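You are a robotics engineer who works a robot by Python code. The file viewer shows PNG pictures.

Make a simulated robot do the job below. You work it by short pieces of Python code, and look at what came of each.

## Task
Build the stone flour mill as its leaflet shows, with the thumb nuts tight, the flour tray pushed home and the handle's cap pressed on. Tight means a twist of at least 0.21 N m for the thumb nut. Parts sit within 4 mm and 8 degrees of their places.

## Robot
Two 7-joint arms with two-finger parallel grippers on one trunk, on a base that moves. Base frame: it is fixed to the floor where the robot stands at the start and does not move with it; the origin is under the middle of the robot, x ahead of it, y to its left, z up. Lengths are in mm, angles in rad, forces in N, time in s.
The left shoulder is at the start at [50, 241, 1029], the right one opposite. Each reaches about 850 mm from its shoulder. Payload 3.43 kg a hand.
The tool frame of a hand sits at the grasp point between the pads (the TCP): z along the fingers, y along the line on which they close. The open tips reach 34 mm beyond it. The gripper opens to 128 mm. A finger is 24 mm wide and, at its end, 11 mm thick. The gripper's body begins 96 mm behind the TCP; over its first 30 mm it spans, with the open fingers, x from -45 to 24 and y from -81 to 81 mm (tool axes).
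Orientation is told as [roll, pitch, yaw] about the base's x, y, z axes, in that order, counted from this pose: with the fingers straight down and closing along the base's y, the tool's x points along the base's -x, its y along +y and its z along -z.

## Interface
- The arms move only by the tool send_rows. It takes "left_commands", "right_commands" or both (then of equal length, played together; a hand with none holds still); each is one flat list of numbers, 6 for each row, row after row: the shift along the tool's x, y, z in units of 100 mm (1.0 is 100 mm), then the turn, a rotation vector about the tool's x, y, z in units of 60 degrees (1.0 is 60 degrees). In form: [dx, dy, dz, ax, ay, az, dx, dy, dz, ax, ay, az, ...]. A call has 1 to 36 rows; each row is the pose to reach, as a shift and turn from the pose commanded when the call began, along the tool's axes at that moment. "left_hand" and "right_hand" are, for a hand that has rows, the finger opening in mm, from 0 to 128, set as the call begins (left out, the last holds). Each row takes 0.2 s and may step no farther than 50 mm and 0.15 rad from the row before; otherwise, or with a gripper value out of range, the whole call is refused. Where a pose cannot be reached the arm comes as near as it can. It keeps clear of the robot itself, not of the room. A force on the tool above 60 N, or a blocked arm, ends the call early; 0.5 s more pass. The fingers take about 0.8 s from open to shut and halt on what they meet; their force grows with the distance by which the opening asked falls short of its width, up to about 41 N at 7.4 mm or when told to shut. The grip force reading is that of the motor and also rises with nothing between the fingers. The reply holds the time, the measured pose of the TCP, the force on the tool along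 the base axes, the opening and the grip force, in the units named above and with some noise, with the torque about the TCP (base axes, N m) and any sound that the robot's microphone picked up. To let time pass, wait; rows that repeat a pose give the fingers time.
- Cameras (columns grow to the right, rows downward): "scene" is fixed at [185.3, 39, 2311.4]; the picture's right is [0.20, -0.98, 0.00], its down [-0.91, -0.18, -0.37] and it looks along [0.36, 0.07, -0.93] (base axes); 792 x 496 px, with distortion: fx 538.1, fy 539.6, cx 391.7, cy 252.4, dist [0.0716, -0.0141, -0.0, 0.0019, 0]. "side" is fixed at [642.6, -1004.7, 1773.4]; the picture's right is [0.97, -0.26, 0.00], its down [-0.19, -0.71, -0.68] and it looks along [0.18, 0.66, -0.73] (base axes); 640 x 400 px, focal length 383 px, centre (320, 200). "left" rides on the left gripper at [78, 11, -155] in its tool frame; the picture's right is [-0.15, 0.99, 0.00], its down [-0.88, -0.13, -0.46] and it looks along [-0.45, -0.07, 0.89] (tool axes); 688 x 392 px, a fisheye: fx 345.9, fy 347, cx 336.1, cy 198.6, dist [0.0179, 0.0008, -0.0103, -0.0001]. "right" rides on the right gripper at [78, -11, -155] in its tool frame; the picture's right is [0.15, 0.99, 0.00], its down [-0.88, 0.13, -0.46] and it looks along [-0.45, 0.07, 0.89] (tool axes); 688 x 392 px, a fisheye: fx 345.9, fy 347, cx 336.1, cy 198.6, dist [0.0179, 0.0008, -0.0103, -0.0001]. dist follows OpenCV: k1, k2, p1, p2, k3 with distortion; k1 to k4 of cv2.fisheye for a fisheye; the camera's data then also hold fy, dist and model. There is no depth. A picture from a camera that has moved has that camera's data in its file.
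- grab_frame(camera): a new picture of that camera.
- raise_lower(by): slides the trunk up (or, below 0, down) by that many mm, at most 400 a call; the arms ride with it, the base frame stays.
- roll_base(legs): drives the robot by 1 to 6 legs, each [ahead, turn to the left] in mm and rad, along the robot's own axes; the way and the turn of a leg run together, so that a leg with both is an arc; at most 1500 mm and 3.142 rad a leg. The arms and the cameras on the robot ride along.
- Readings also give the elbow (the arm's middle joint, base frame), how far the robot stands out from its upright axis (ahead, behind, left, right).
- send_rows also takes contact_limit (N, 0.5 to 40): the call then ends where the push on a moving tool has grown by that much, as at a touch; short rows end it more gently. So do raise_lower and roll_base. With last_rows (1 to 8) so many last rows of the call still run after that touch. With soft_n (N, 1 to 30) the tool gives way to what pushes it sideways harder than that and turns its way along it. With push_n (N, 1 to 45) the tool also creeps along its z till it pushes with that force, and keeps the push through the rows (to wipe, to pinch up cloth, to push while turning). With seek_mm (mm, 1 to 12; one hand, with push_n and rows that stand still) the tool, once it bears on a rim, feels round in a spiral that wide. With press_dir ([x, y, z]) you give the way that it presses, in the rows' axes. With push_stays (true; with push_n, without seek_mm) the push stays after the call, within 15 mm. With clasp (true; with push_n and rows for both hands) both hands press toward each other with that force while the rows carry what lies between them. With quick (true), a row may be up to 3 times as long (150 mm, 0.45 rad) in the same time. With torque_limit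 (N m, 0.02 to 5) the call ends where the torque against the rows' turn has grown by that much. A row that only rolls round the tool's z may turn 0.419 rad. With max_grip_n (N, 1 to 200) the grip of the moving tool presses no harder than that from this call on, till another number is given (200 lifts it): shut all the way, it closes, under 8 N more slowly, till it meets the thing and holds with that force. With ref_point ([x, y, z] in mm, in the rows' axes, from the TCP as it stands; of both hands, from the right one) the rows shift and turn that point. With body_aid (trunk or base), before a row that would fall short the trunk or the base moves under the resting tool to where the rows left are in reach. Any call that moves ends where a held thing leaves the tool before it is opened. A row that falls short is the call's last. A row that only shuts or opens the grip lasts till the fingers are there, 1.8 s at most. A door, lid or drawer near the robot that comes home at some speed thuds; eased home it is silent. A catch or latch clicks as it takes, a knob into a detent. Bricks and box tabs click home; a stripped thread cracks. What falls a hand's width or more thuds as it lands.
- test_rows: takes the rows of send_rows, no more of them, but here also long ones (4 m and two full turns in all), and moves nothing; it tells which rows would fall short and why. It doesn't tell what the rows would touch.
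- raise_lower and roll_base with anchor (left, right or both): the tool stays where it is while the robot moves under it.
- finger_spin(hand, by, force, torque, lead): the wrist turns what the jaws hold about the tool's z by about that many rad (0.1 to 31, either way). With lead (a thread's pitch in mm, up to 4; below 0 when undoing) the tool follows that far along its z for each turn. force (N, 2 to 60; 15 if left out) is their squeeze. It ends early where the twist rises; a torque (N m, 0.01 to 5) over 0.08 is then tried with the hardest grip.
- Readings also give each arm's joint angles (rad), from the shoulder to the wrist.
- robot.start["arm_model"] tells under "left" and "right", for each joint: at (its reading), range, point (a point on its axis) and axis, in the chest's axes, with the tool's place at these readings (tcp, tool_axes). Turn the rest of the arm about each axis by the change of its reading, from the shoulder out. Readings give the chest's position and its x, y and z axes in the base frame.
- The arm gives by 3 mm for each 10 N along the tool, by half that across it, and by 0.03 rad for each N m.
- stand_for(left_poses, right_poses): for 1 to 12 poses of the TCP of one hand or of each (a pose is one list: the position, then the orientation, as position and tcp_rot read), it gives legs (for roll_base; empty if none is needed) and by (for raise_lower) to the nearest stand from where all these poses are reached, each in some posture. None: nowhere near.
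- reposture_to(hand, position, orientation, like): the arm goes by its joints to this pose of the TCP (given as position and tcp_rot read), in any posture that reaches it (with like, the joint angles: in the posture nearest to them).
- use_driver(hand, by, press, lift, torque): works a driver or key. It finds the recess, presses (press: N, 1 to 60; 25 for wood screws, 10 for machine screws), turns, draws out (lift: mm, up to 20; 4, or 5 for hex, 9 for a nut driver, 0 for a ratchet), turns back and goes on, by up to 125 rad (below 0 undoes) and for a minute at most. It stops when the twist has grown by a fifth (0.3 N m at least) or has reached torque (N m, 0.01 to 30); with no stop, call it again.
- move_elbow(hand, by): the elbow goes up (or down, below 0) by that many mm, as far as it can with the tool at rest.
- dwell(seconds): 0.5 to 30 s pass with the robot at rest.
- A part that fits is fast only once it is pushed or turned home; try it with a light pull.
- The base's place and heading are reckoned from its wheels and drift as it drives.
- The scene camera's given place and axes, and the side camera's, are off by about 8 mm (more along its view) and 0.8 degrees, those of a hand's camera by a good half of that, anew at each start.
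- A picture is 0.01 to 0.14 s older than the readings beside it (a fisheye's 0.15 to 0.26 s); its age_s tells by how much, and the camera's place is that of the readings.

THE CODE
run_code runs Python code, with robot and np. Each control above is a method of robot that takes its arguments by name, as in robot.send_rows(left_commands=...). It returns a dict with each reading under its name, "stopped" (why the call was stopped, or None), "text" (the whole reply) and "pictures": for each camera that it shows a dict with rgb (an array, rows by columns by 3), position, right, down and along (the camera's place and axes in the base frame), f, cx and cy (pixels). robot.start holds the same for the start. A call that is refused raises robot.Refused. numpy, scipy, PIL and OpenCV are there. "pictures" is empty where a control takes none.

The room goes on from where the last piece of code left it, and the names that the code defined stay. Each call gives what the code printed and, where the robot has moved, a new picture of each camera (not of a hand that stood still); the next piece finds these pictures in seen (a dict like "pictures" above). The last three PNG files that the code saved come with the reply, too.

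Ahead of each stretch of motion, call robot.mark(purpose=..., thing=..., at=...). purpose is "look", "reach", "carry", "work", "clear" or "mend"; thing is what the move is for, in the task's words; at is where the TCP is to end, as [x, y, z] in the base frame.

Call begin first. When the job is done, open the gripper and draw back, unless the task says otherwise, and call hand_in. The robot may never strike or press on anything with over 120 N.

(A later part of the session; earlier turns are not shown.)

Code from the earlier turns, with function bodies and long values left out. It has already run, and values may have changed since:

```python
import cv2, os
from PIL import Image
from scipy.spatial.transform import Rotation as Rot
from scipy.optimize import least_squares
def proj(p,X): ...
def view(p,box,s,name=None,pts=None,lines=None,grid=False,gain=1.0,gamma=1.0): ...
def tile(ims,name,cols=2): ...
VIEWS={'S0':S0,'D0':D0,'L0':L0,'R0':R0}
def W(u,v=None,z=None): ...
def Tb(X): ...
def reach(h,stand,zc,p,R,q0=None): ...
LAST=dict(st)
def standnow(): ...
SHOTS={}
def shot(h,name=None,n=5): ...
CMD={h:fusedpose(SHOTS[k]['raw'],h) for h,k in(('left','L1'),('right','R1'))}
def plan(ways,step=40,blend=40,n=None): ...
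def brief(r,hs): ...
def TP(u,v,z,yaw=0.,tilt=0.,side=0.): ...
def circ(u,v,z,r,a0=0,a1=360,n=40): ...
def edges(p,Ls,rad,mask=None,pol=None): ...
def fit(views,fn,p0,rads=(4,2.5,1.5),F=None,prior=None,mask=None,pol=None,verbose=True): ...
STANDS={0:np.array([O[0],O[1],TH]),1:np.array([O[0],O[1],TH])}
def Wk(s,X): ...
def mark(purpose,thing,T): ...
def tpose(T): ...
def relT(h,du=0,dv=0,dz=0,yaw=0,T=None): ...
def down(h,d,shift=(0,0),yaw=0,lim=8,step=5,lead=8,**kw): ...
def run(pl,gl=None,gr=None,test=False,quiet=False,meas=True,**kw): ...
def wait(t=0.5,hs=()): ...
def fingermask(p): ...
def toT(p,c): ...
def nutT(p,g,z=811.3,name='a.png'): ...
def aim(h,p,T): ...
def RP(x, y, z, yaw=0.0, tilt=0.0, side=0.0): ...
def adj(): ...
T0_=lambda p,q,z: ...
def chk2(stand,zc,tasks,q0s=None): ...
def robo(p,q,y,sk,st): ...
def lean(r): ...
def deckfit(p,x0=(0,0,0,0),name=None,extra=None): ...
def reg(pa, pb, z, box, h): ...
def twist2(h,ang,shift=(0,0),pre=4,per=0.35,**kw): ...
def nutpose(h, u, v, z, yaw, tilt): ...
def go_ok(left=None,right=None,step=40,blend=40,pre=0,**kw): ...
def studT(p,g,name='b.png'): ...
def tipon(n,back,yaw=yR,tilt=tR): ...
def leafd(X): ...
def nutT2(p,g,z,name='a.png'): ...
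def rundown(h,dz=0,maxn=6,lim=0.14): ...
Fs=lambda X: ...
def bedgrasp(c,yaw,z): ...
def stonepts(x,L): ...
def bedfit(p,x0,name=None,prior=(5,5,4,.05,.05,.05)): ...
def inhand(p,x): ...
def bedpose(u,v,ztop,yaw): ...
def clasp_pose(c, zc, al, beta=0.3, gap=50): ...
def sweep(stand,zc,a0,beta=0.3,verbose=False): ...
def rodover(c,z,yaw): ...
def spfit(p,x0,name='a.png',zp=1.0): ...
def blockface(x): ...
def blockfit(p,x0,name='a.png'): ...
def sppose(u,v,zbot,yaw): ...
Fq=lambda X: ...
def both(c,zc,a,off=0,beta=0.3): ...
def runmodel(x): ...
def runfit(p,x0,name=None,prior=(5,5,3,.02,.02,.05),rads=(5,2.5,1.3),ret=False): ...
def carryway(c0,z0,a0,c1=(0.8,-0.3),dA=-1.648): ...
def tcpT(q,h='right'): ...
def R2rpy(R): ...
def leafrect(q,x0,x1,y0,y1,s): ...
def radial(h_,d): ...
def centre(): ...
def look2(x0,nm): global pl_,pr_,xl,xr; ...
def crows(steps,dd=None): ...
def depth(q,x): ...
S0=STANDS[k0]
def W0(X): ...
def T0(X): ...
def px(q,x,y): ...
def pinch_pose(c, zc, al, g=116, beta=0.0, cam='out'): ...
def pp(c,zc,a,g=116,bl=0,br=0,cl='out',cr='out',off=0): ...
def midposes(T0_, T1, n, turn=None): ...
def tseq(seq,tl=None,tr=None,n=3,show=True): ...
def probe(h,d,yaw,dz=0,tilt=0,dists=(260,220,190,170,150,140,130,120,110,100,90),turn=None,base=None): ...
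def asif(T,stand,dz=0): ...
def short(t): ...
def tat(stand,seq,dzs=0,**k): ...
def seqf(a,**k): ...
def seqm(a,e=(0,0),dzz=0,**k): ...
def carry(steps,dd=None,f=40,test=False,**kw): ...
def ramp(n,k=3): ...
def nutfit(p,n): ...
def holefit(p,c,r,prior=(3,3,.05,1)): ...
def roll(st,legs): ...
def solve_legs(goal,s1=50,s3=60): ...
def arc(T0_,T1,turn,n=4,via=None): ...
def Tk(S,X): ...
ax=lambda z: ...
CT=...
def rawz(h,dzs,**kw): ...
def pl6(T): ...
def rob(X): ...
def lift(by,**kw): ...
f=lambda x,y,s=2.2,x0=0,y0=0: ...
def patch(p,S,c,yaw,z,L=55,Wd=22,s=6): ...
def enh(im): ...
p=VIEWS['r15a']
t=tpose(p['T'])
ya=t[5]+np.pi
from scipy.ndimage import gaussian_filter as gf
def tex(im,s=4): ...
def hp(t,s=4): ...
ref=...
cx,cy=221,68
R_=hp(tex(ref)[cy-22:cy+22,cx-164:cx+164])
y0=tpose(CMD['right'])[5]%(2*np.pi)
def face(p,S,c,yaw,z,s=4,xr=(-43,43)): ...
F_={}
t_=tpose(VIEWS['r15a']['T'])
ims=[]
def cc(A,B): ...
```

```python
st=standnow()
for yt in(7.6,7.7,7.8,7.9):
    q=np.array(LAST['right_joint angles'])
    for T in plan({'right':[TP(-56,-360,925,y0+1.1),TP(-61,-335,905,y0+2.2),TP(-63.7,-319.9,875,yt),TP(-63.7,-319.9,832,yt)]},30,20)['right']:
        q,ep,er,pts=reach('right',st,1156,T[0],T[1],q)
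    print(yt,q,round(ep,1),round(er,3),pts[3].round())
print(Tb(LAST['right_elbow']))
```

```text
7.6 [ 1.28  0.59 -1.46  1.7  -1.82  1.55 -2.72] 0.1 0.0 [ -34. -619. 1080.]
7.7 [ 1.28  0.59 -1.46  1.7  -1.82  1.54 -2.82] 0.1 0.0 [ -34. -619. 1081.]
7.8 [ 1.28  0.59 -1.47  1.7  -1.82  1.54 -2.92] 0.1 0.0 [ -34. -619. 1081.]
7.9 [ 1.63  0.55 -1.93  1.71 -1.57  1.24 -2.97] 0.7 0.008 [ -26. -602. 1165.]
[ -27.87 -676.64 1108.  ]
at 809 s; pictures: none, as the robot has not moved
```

```python
yt=7.79; T=TP(-63.7,-319.9,848,yt)
mark('mend',"stones' wooden stand",TP(-63.7,-319.9,834,yt))
r=go_ok(right=[TP(-56,-360,915,y0+1.05),TP(-61,-335,888,y0+2.1),TP(-63.7,-319.9,862,yt),T],step=30,blend=10)
if not r['stopped']:
    r=down('right',22,lim=3,step=3,lead=4)
    wait(0.5); brief(LAST,['right']); p=shot('right','st_d')
    L=[np.array([[-63.7+b*np.cos(1.649)+a*np.sin(1.649),-319.9+b*np.sin(1.649)-a*np.cos(1.649),812] for a,b in((-44.5,d-8),(44.5,d-8),(44.5,d+8),(-44.5,d+8),(-44.5,d-8))]) for d in(122.5,52.5,-52.5,-122.5)]
    view(p,(100,0,580,300),3,'a.png',gamma=.7,lines=[W(l) for l in L])
```

```text
t=816.5 stopped=None
 r T[ -61.7 -320.1  848.9] err[ 2.  -0.2  0.9] rot[ 1.  1. -6.] F[ 0.  -0.5 -0.4] M[ 0.01  0.02 -0.01] gap 15.2 grip 41.2 q[ 1.31  0.6  -1.46  1.72 -1.79  1.57 -2.9 ]
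 right joints allow a turn about the tool's z of: [6.109, 0.0] | stops so far: 3
t=818.4 stopped=stopped in row 7 (right hand): the force on the tool changed by as much as was asked; the commanded pose now lies on the row's line, as far along as the tool got
 r T[ -61.5 -320.   838.7] err[ 1.4 -0.   0. ] rot[-0.  1. -4.] F[-0.   0.3  1.9] M[-0.3   0.05 -0.04] gap 15.2 grip 41.3 q[ 1.3   0.59 -1.47  1.71 -1.8   1.55 -2.9 ]
 right joints allow a turn about the tool's z of: [6.109, 0.0] | stops so far: 3 | stopped in row 7 (right hand): the force on the tool changed by as much as was asked; the commanded pose now lies on the row's line, as far along as the tool got
t=818.9 stopped=None
 r T[ -62.3 -320.9  837.5] err[ 0.6 -0.9 -1.2] rot[-0.  1. -4.] F[-0.2 -0.6  1.6] M[-0.07  0.03  0.04] gap 15.2 grip 41.1 q[ 1.29  0.59 -1.47  1.71 -1.8   1.55 -2.9 ]
 stops so far: 3
at 819 s; pictures: scene, right, side, a.png
```

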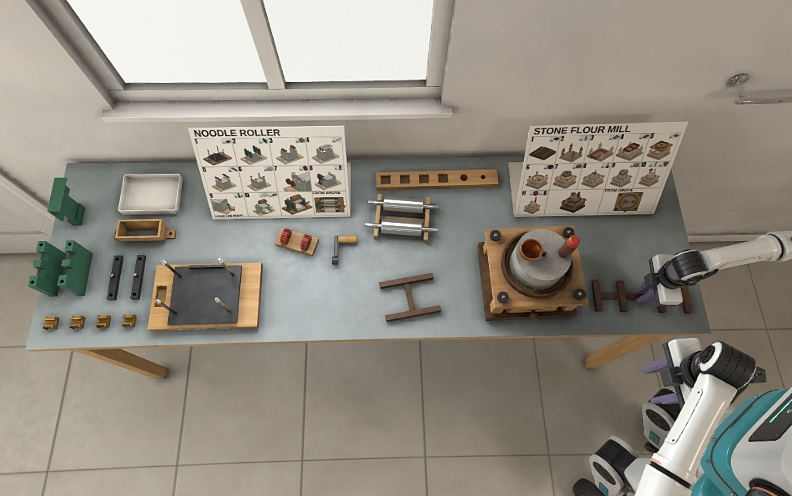

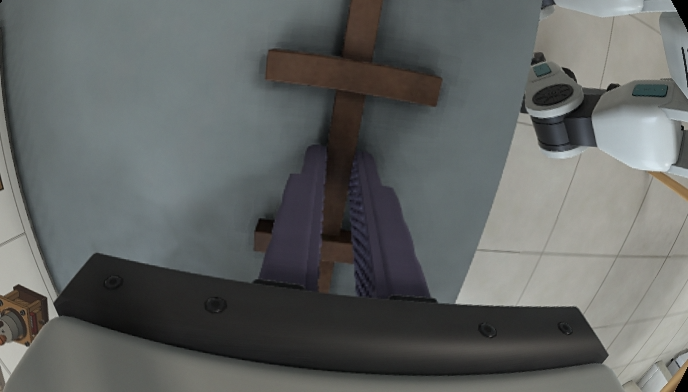

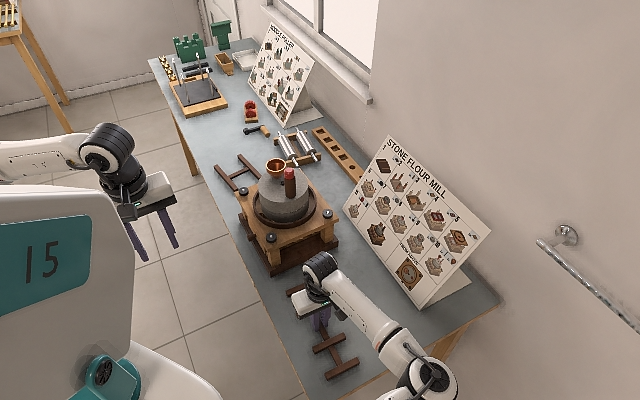

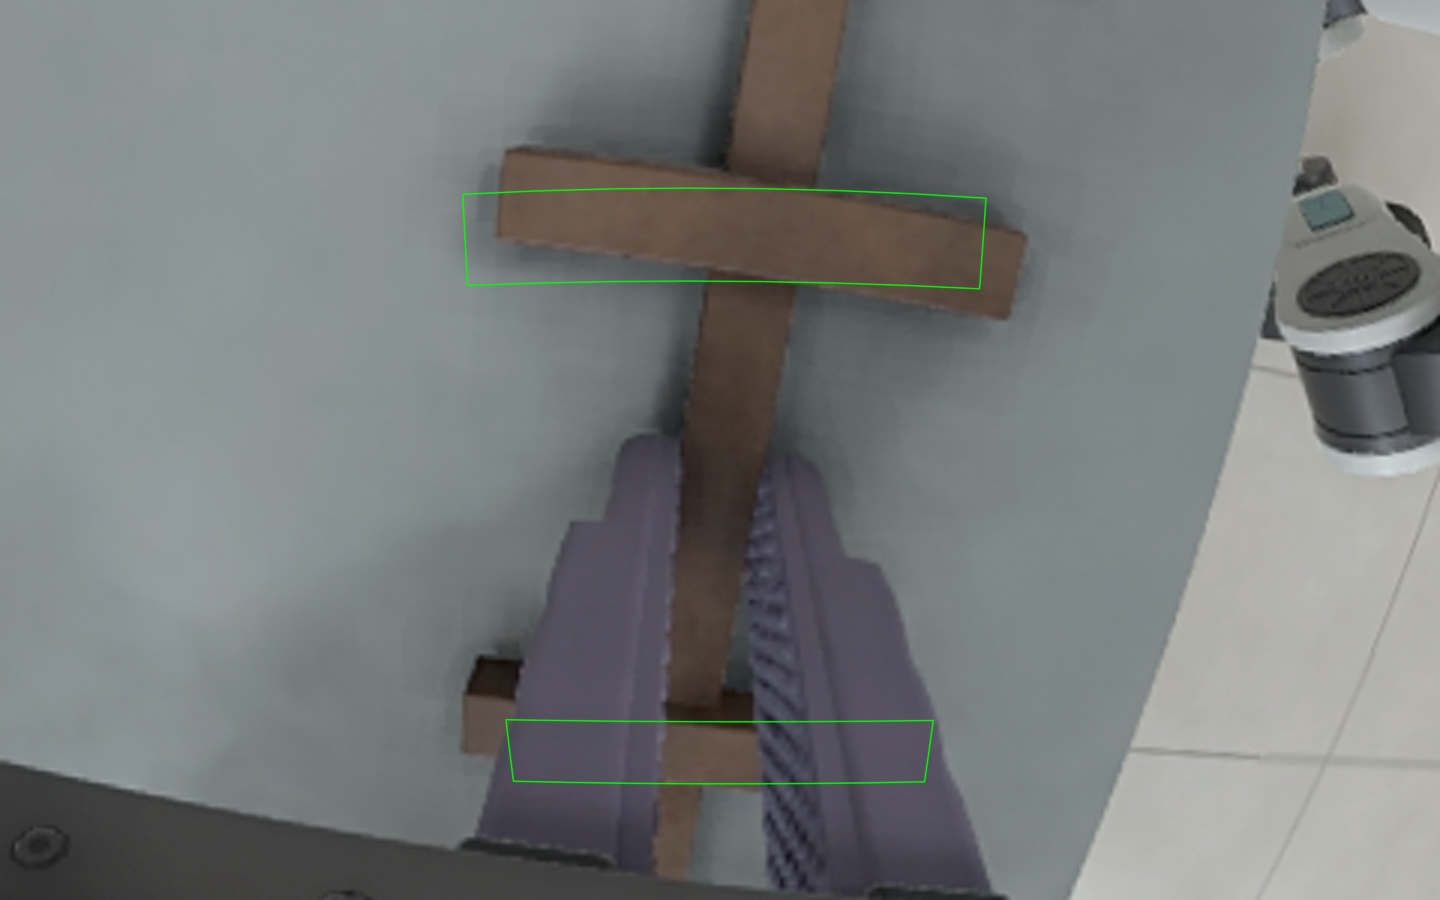

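```python
Rt=TP(-150,-420,1080,7.3)
mark('clear',"stones' wooden stand",Rt)
r=go_ok(right=[relT('right',dz=70),Rt],step=32,blend=25,pre=2,gr=60)
wait(0.5,['right']); pr_=shot('right','fin_r'); ps=shot('scene','fin_s'); pd=shot('side','fin_d')
Image.fromarray(view(pr_,(60,0,688,320),2.3,gamma=.8)).save('a.png')
q=proj(pd,W0([0,0,960]))[0]; q2=proj(ps,W0([0,-60,960]))[0]
tile([view(pd,(q[0]-75,q[1]-65,q[0]+75,q[1]+85),5),view(ps,(q2[0]-85,q2[1]-70,q2[0]+105,q2[1]+80),5)],'b.png')
S0_=robot.start['pictures']['scene']['rgb']
tile([cv2.resize(S0_[100:380,0:760],None,fx=2,fy=2,interpolation=cv2.INTER_CUBIC),cv2.resize(ps['rgb'][100:380,0:760],None,fx=2,fy=2,interpolation=cv2.INTER_CUBIC)],'c.png',1)
```

```text
t=822.9 stopped=None
 r T[-150.7 -419.9 1078.9] err[-0.7  0.1 -1.1] rot[1. 0. 1.] F[-0.3  0.5 -0.9] M[ 0.01 -0.03  0.02] gap 60.3 grip 0.1 q[ 1.89  0.8  -1.35  2.13 -1.13  1.82 -2.11]
 right joints allow a turn about the tool's z of: [5.585, -0.873] | stops so far: 3
at 823 s; pictures: scene, right, side, a.png, b.png, c.png
```

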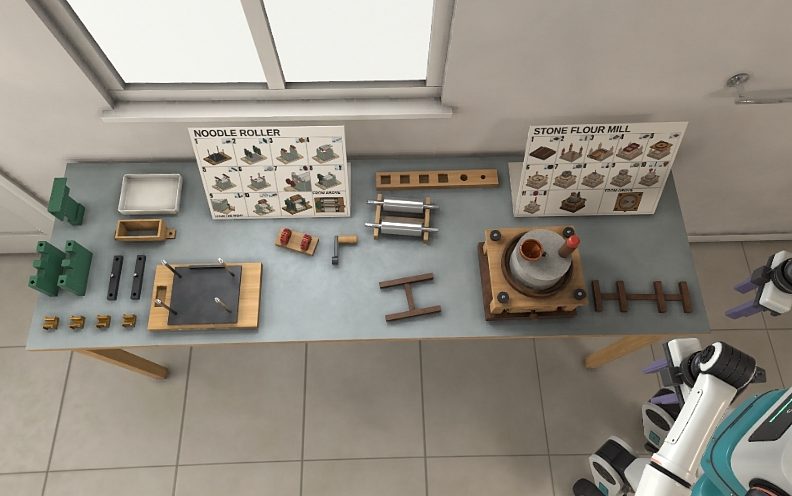

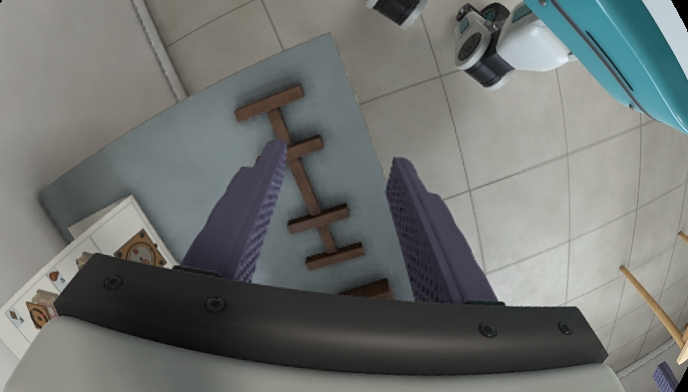

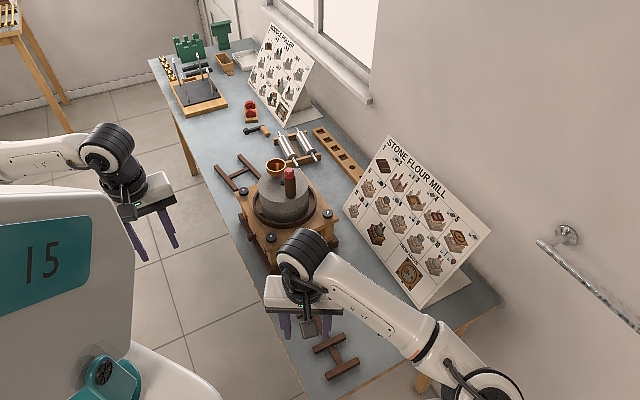

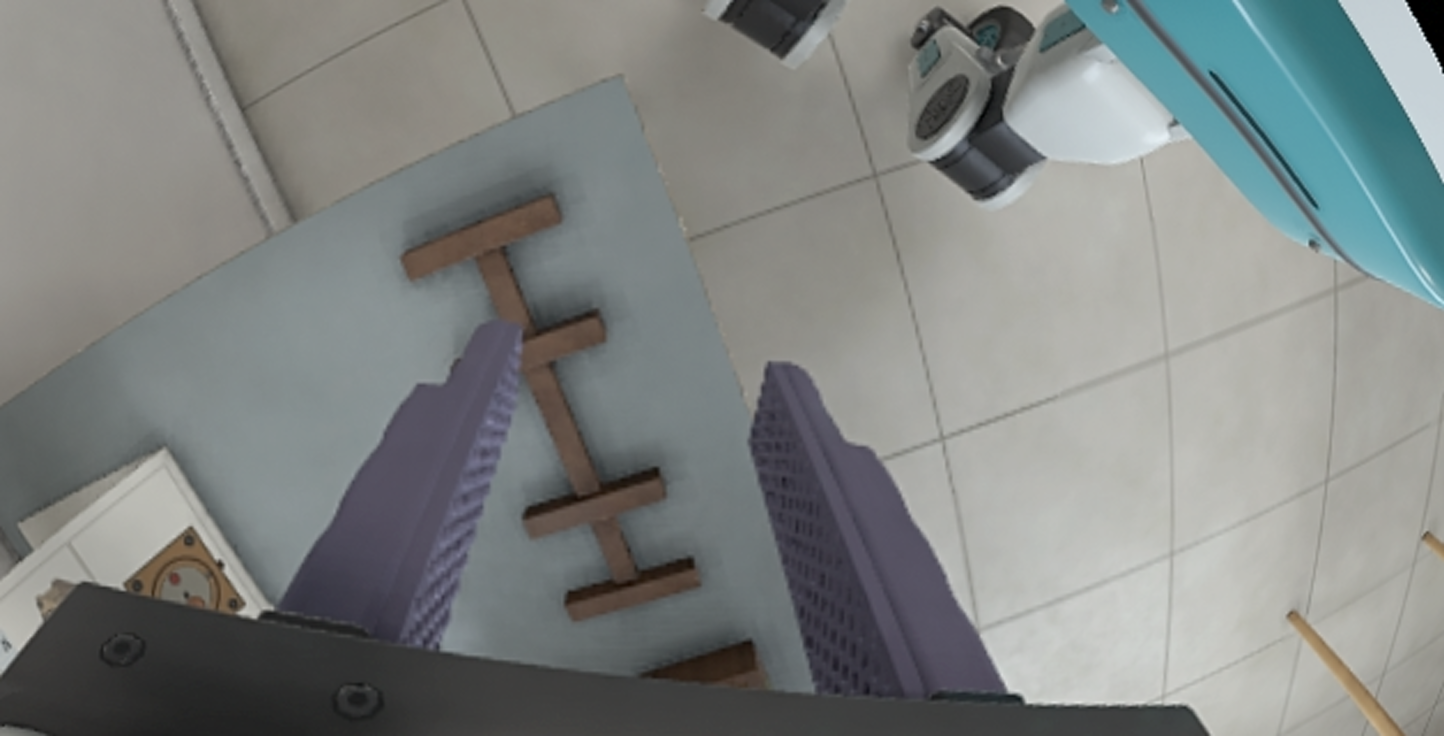

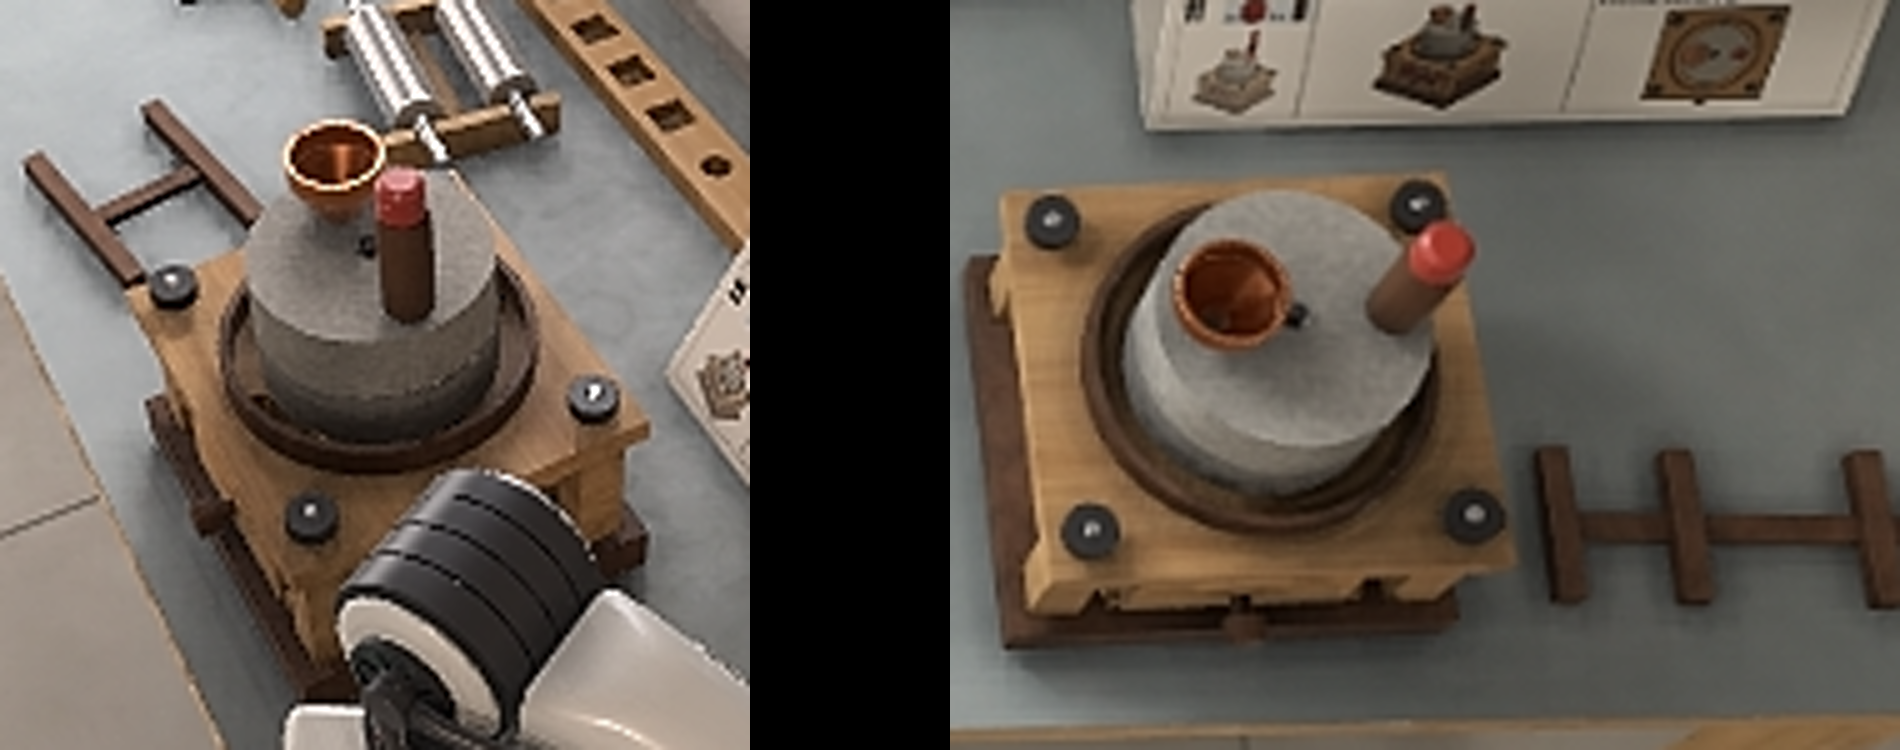

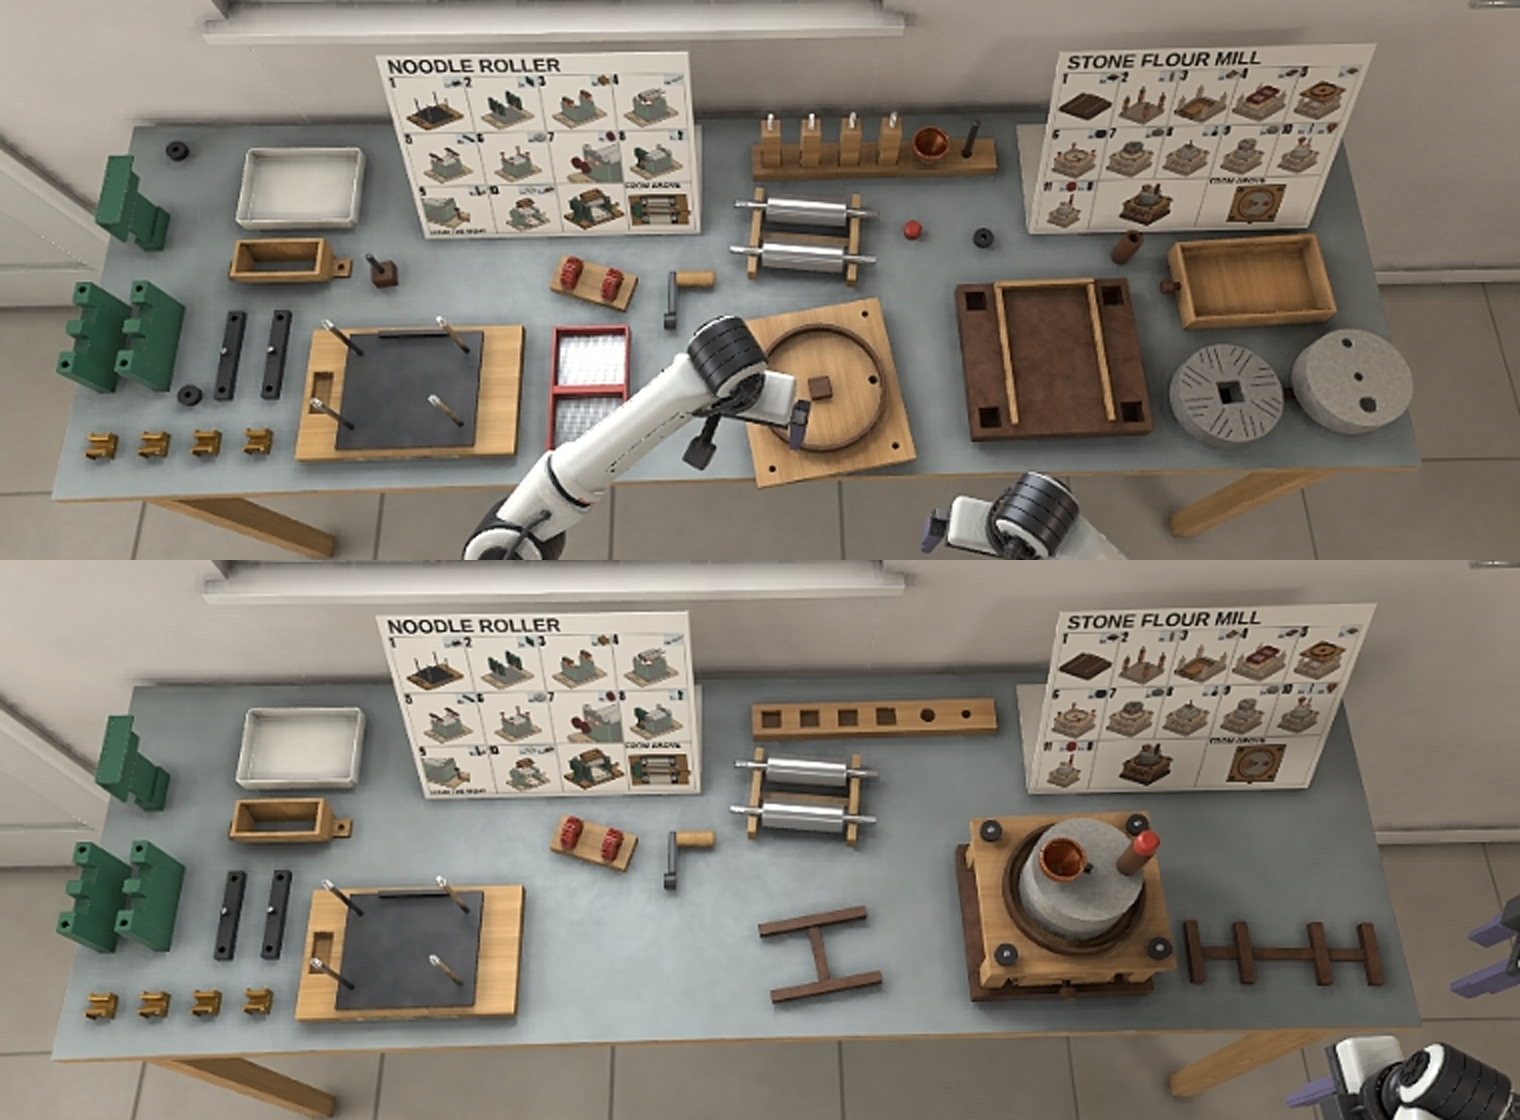

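```python
pl_=shot('left','fin_l2')
def Fk(S): return lambda X:Wk(S,X)
def multi(model,x0,prior):
    Vs=[(ps,S0),(pd,S0),(pl_,STANDS[15])]; x=np.array(x0,float)
    for rad in(2.5,1.5,1.0):
        E=[edges(p,[Wk(S,l) for l in model(x)],rad,None,None) for p,S in Vs]
        f=lambda y:np.concatenate([((proj(p,Wk(S,np.vstack(model(y))))-e[0])*e[1]).sum(1)*e[2] for (p,S),e in zip(Vs,E)]+[(y-x0)/np.array(prior)*.3])
        x=least_squares(f,x,loss='cauchy',f_scale=.4).x
    return x,Vs
x,Vs=multi(lambda y:circ(y[0],y[1],y[2],8.6,n=20),[0,-50,1111.5],(3,3,3)); print('cap top',x)
mh=lambda y:[l@Rot.from_rotvec([y[3],y[4],0]).as_matrix().T+y[:3] for l in circ(0,0,0,24.7,n=30)]
h,_=multi(mh,[.5,40.3,1060.3,0,0],(3,3,3,.1,.1)); print('hopper rim',h[:3],np.degrees(h[3:]))
ims=[]
for p,S in Vs:
    q=proj(p,Wk(S,np.array([[0,-5,1060.]])))[0]; w=45 if p['cam']!='left' else 70
    ims.append(view(p,(q[0]-w,q[1]-w,q[0]+w,q[1]+w),520/(2*w),gamma=.8,lines=[Wk(S,l) for l in circ(*x,8.6,n=20)+mh(h)+circ(0,0,1020,70.2,n=50)]))
tile(ims,'a.png',3); print(LAST['left_finger_gap'],LAST['right_finger_gap'])
```

```text
cap top [   0.61  -49.38 1114.35]
hopper rim [   1.2    39.86 1060.39] [ 1.5  -1.39]
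49.9 60.3
at 823 s; pictures: a.png
```

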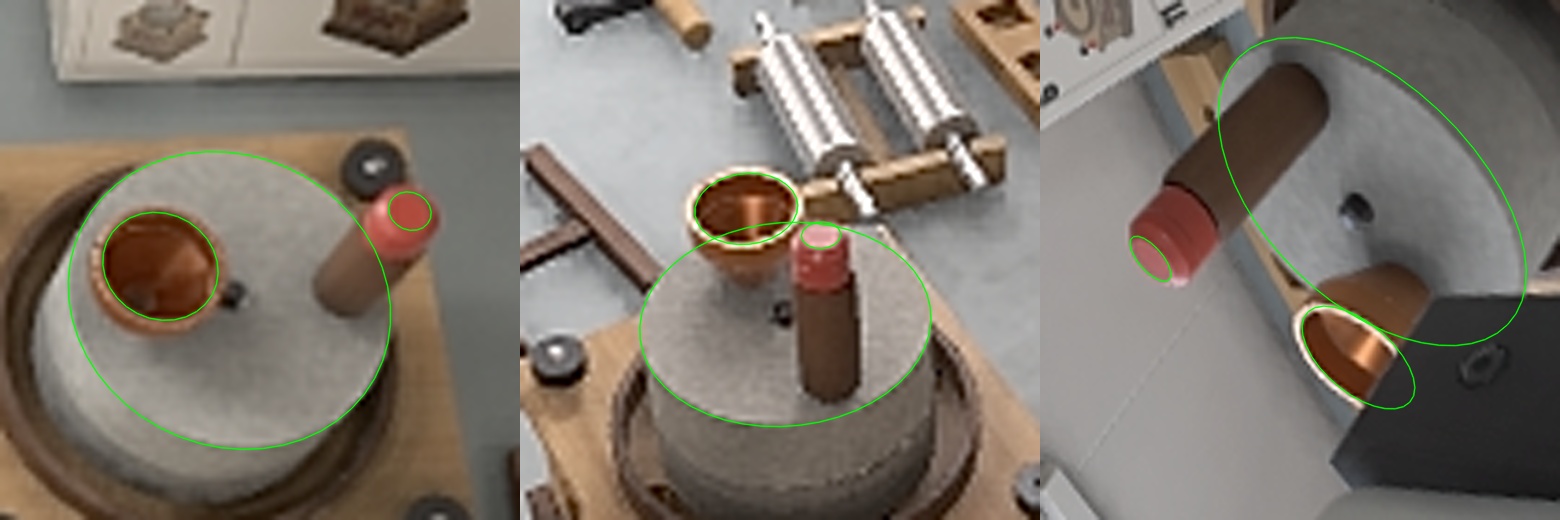

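```python
for k in('cap_p','cap_s','cap_t','cap_u','cap_v'):
    p=SHOTS[k]
    xr_=fit([p],lambda x:circ(x[0],x[1],x[2],70.3,n=90),np.array([.5,.3,1019.8]),prior=(3,3,3),rads=(3,2,1.2),mask=fingermask(p),verbose=False)
    m=lambda y:circ(*toT(p,[CT[0],y[1],y[0]]),8.6,n=24)
    y=fit([p],m,np.array([-18.5 if k=='cap_p' else -13.5,-.2]),prior=(5,1),rads=(2,1.5,1.0),verbose=False)
    m2=lambda y:[circ(*toT(p,[CT[0],y[1],y[0]]),13,n=40)[0][16:28]]
    y2=fit([p],m2,np.array([y[0]-21.3,-.2]),prior=(5,.3),rads=(2,1.5,1.0),verbose=False)
    zc=toT(p,[CT[0],y[1],y[0]])[2]
    print(k,'hand z %.1f  cap top in tool %.1f, foot %.1f  cap top z %.1f  runner z %.1f  above runner %.1f'%(tpose(p['T'])[2],y[0],y2[0],zc,xr_[2],zc-xr_[2]))
q=proj(pl_,Wk(STANDS[15],np.array([[0,-50,1090.]])))[0]
Ls=[Wk(STANDS[15],l) for z in(1111.5,) for l in circ(.3,-49.8,z,8.6,n=20)]
tile([view(pl_,(q[0]-25,q[1]-25,q[0]+25,q[1]+25),14,gamma=.6),view(pl_,(q[0]-25,q[1]-25,q[0]+25,q[1]+25),14,gamma=.6,lines=Ls)],'a.png')
```

```text
cap_p hand z 1147.5  cap top in tool -18.7, foot -40.2  cap top z 1128.9  runner z 1021.3  above runner 107.5
cap_s hand z 1125.3  cap top in tool -13.6, foot -34.5  cap top z 1111.7  runner z 1020.2  above runner 91.5
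cap_t hand z 1124.3  cap top in tool -13.6, foot -34.4  cap top z 1110.7  runner z 1020.2  above runner 90.5
cap_u hand z 1130.1  cap top in tool -13.6, foot -34.6  cap top z 1116.5  runner z 1020.8  above runner 95.7
cap_v hand z 1125.0  cap top in tool -13.7, foot -34.2  cap top z 1111.4  runner z 1021.8  above runner 89.6
at 823 s; pictures: a.png
```

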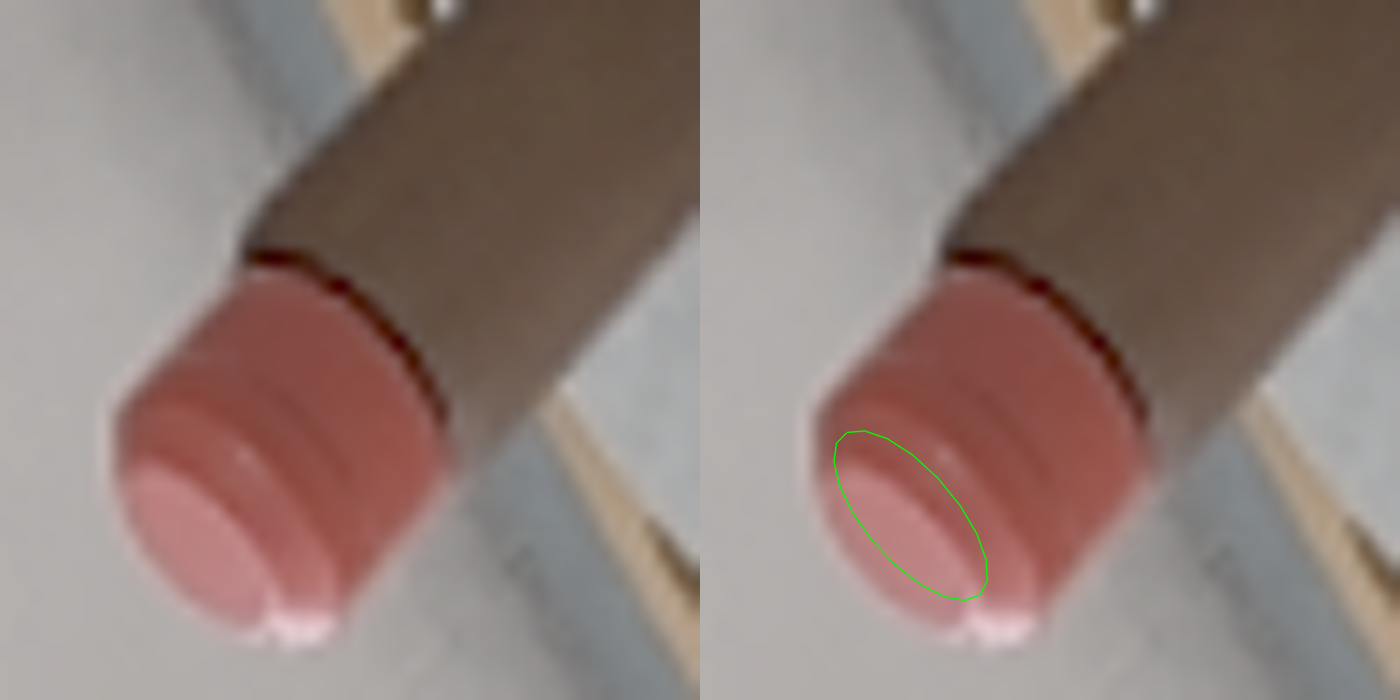

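Request:
hand_in()

```text
Handed in.
```

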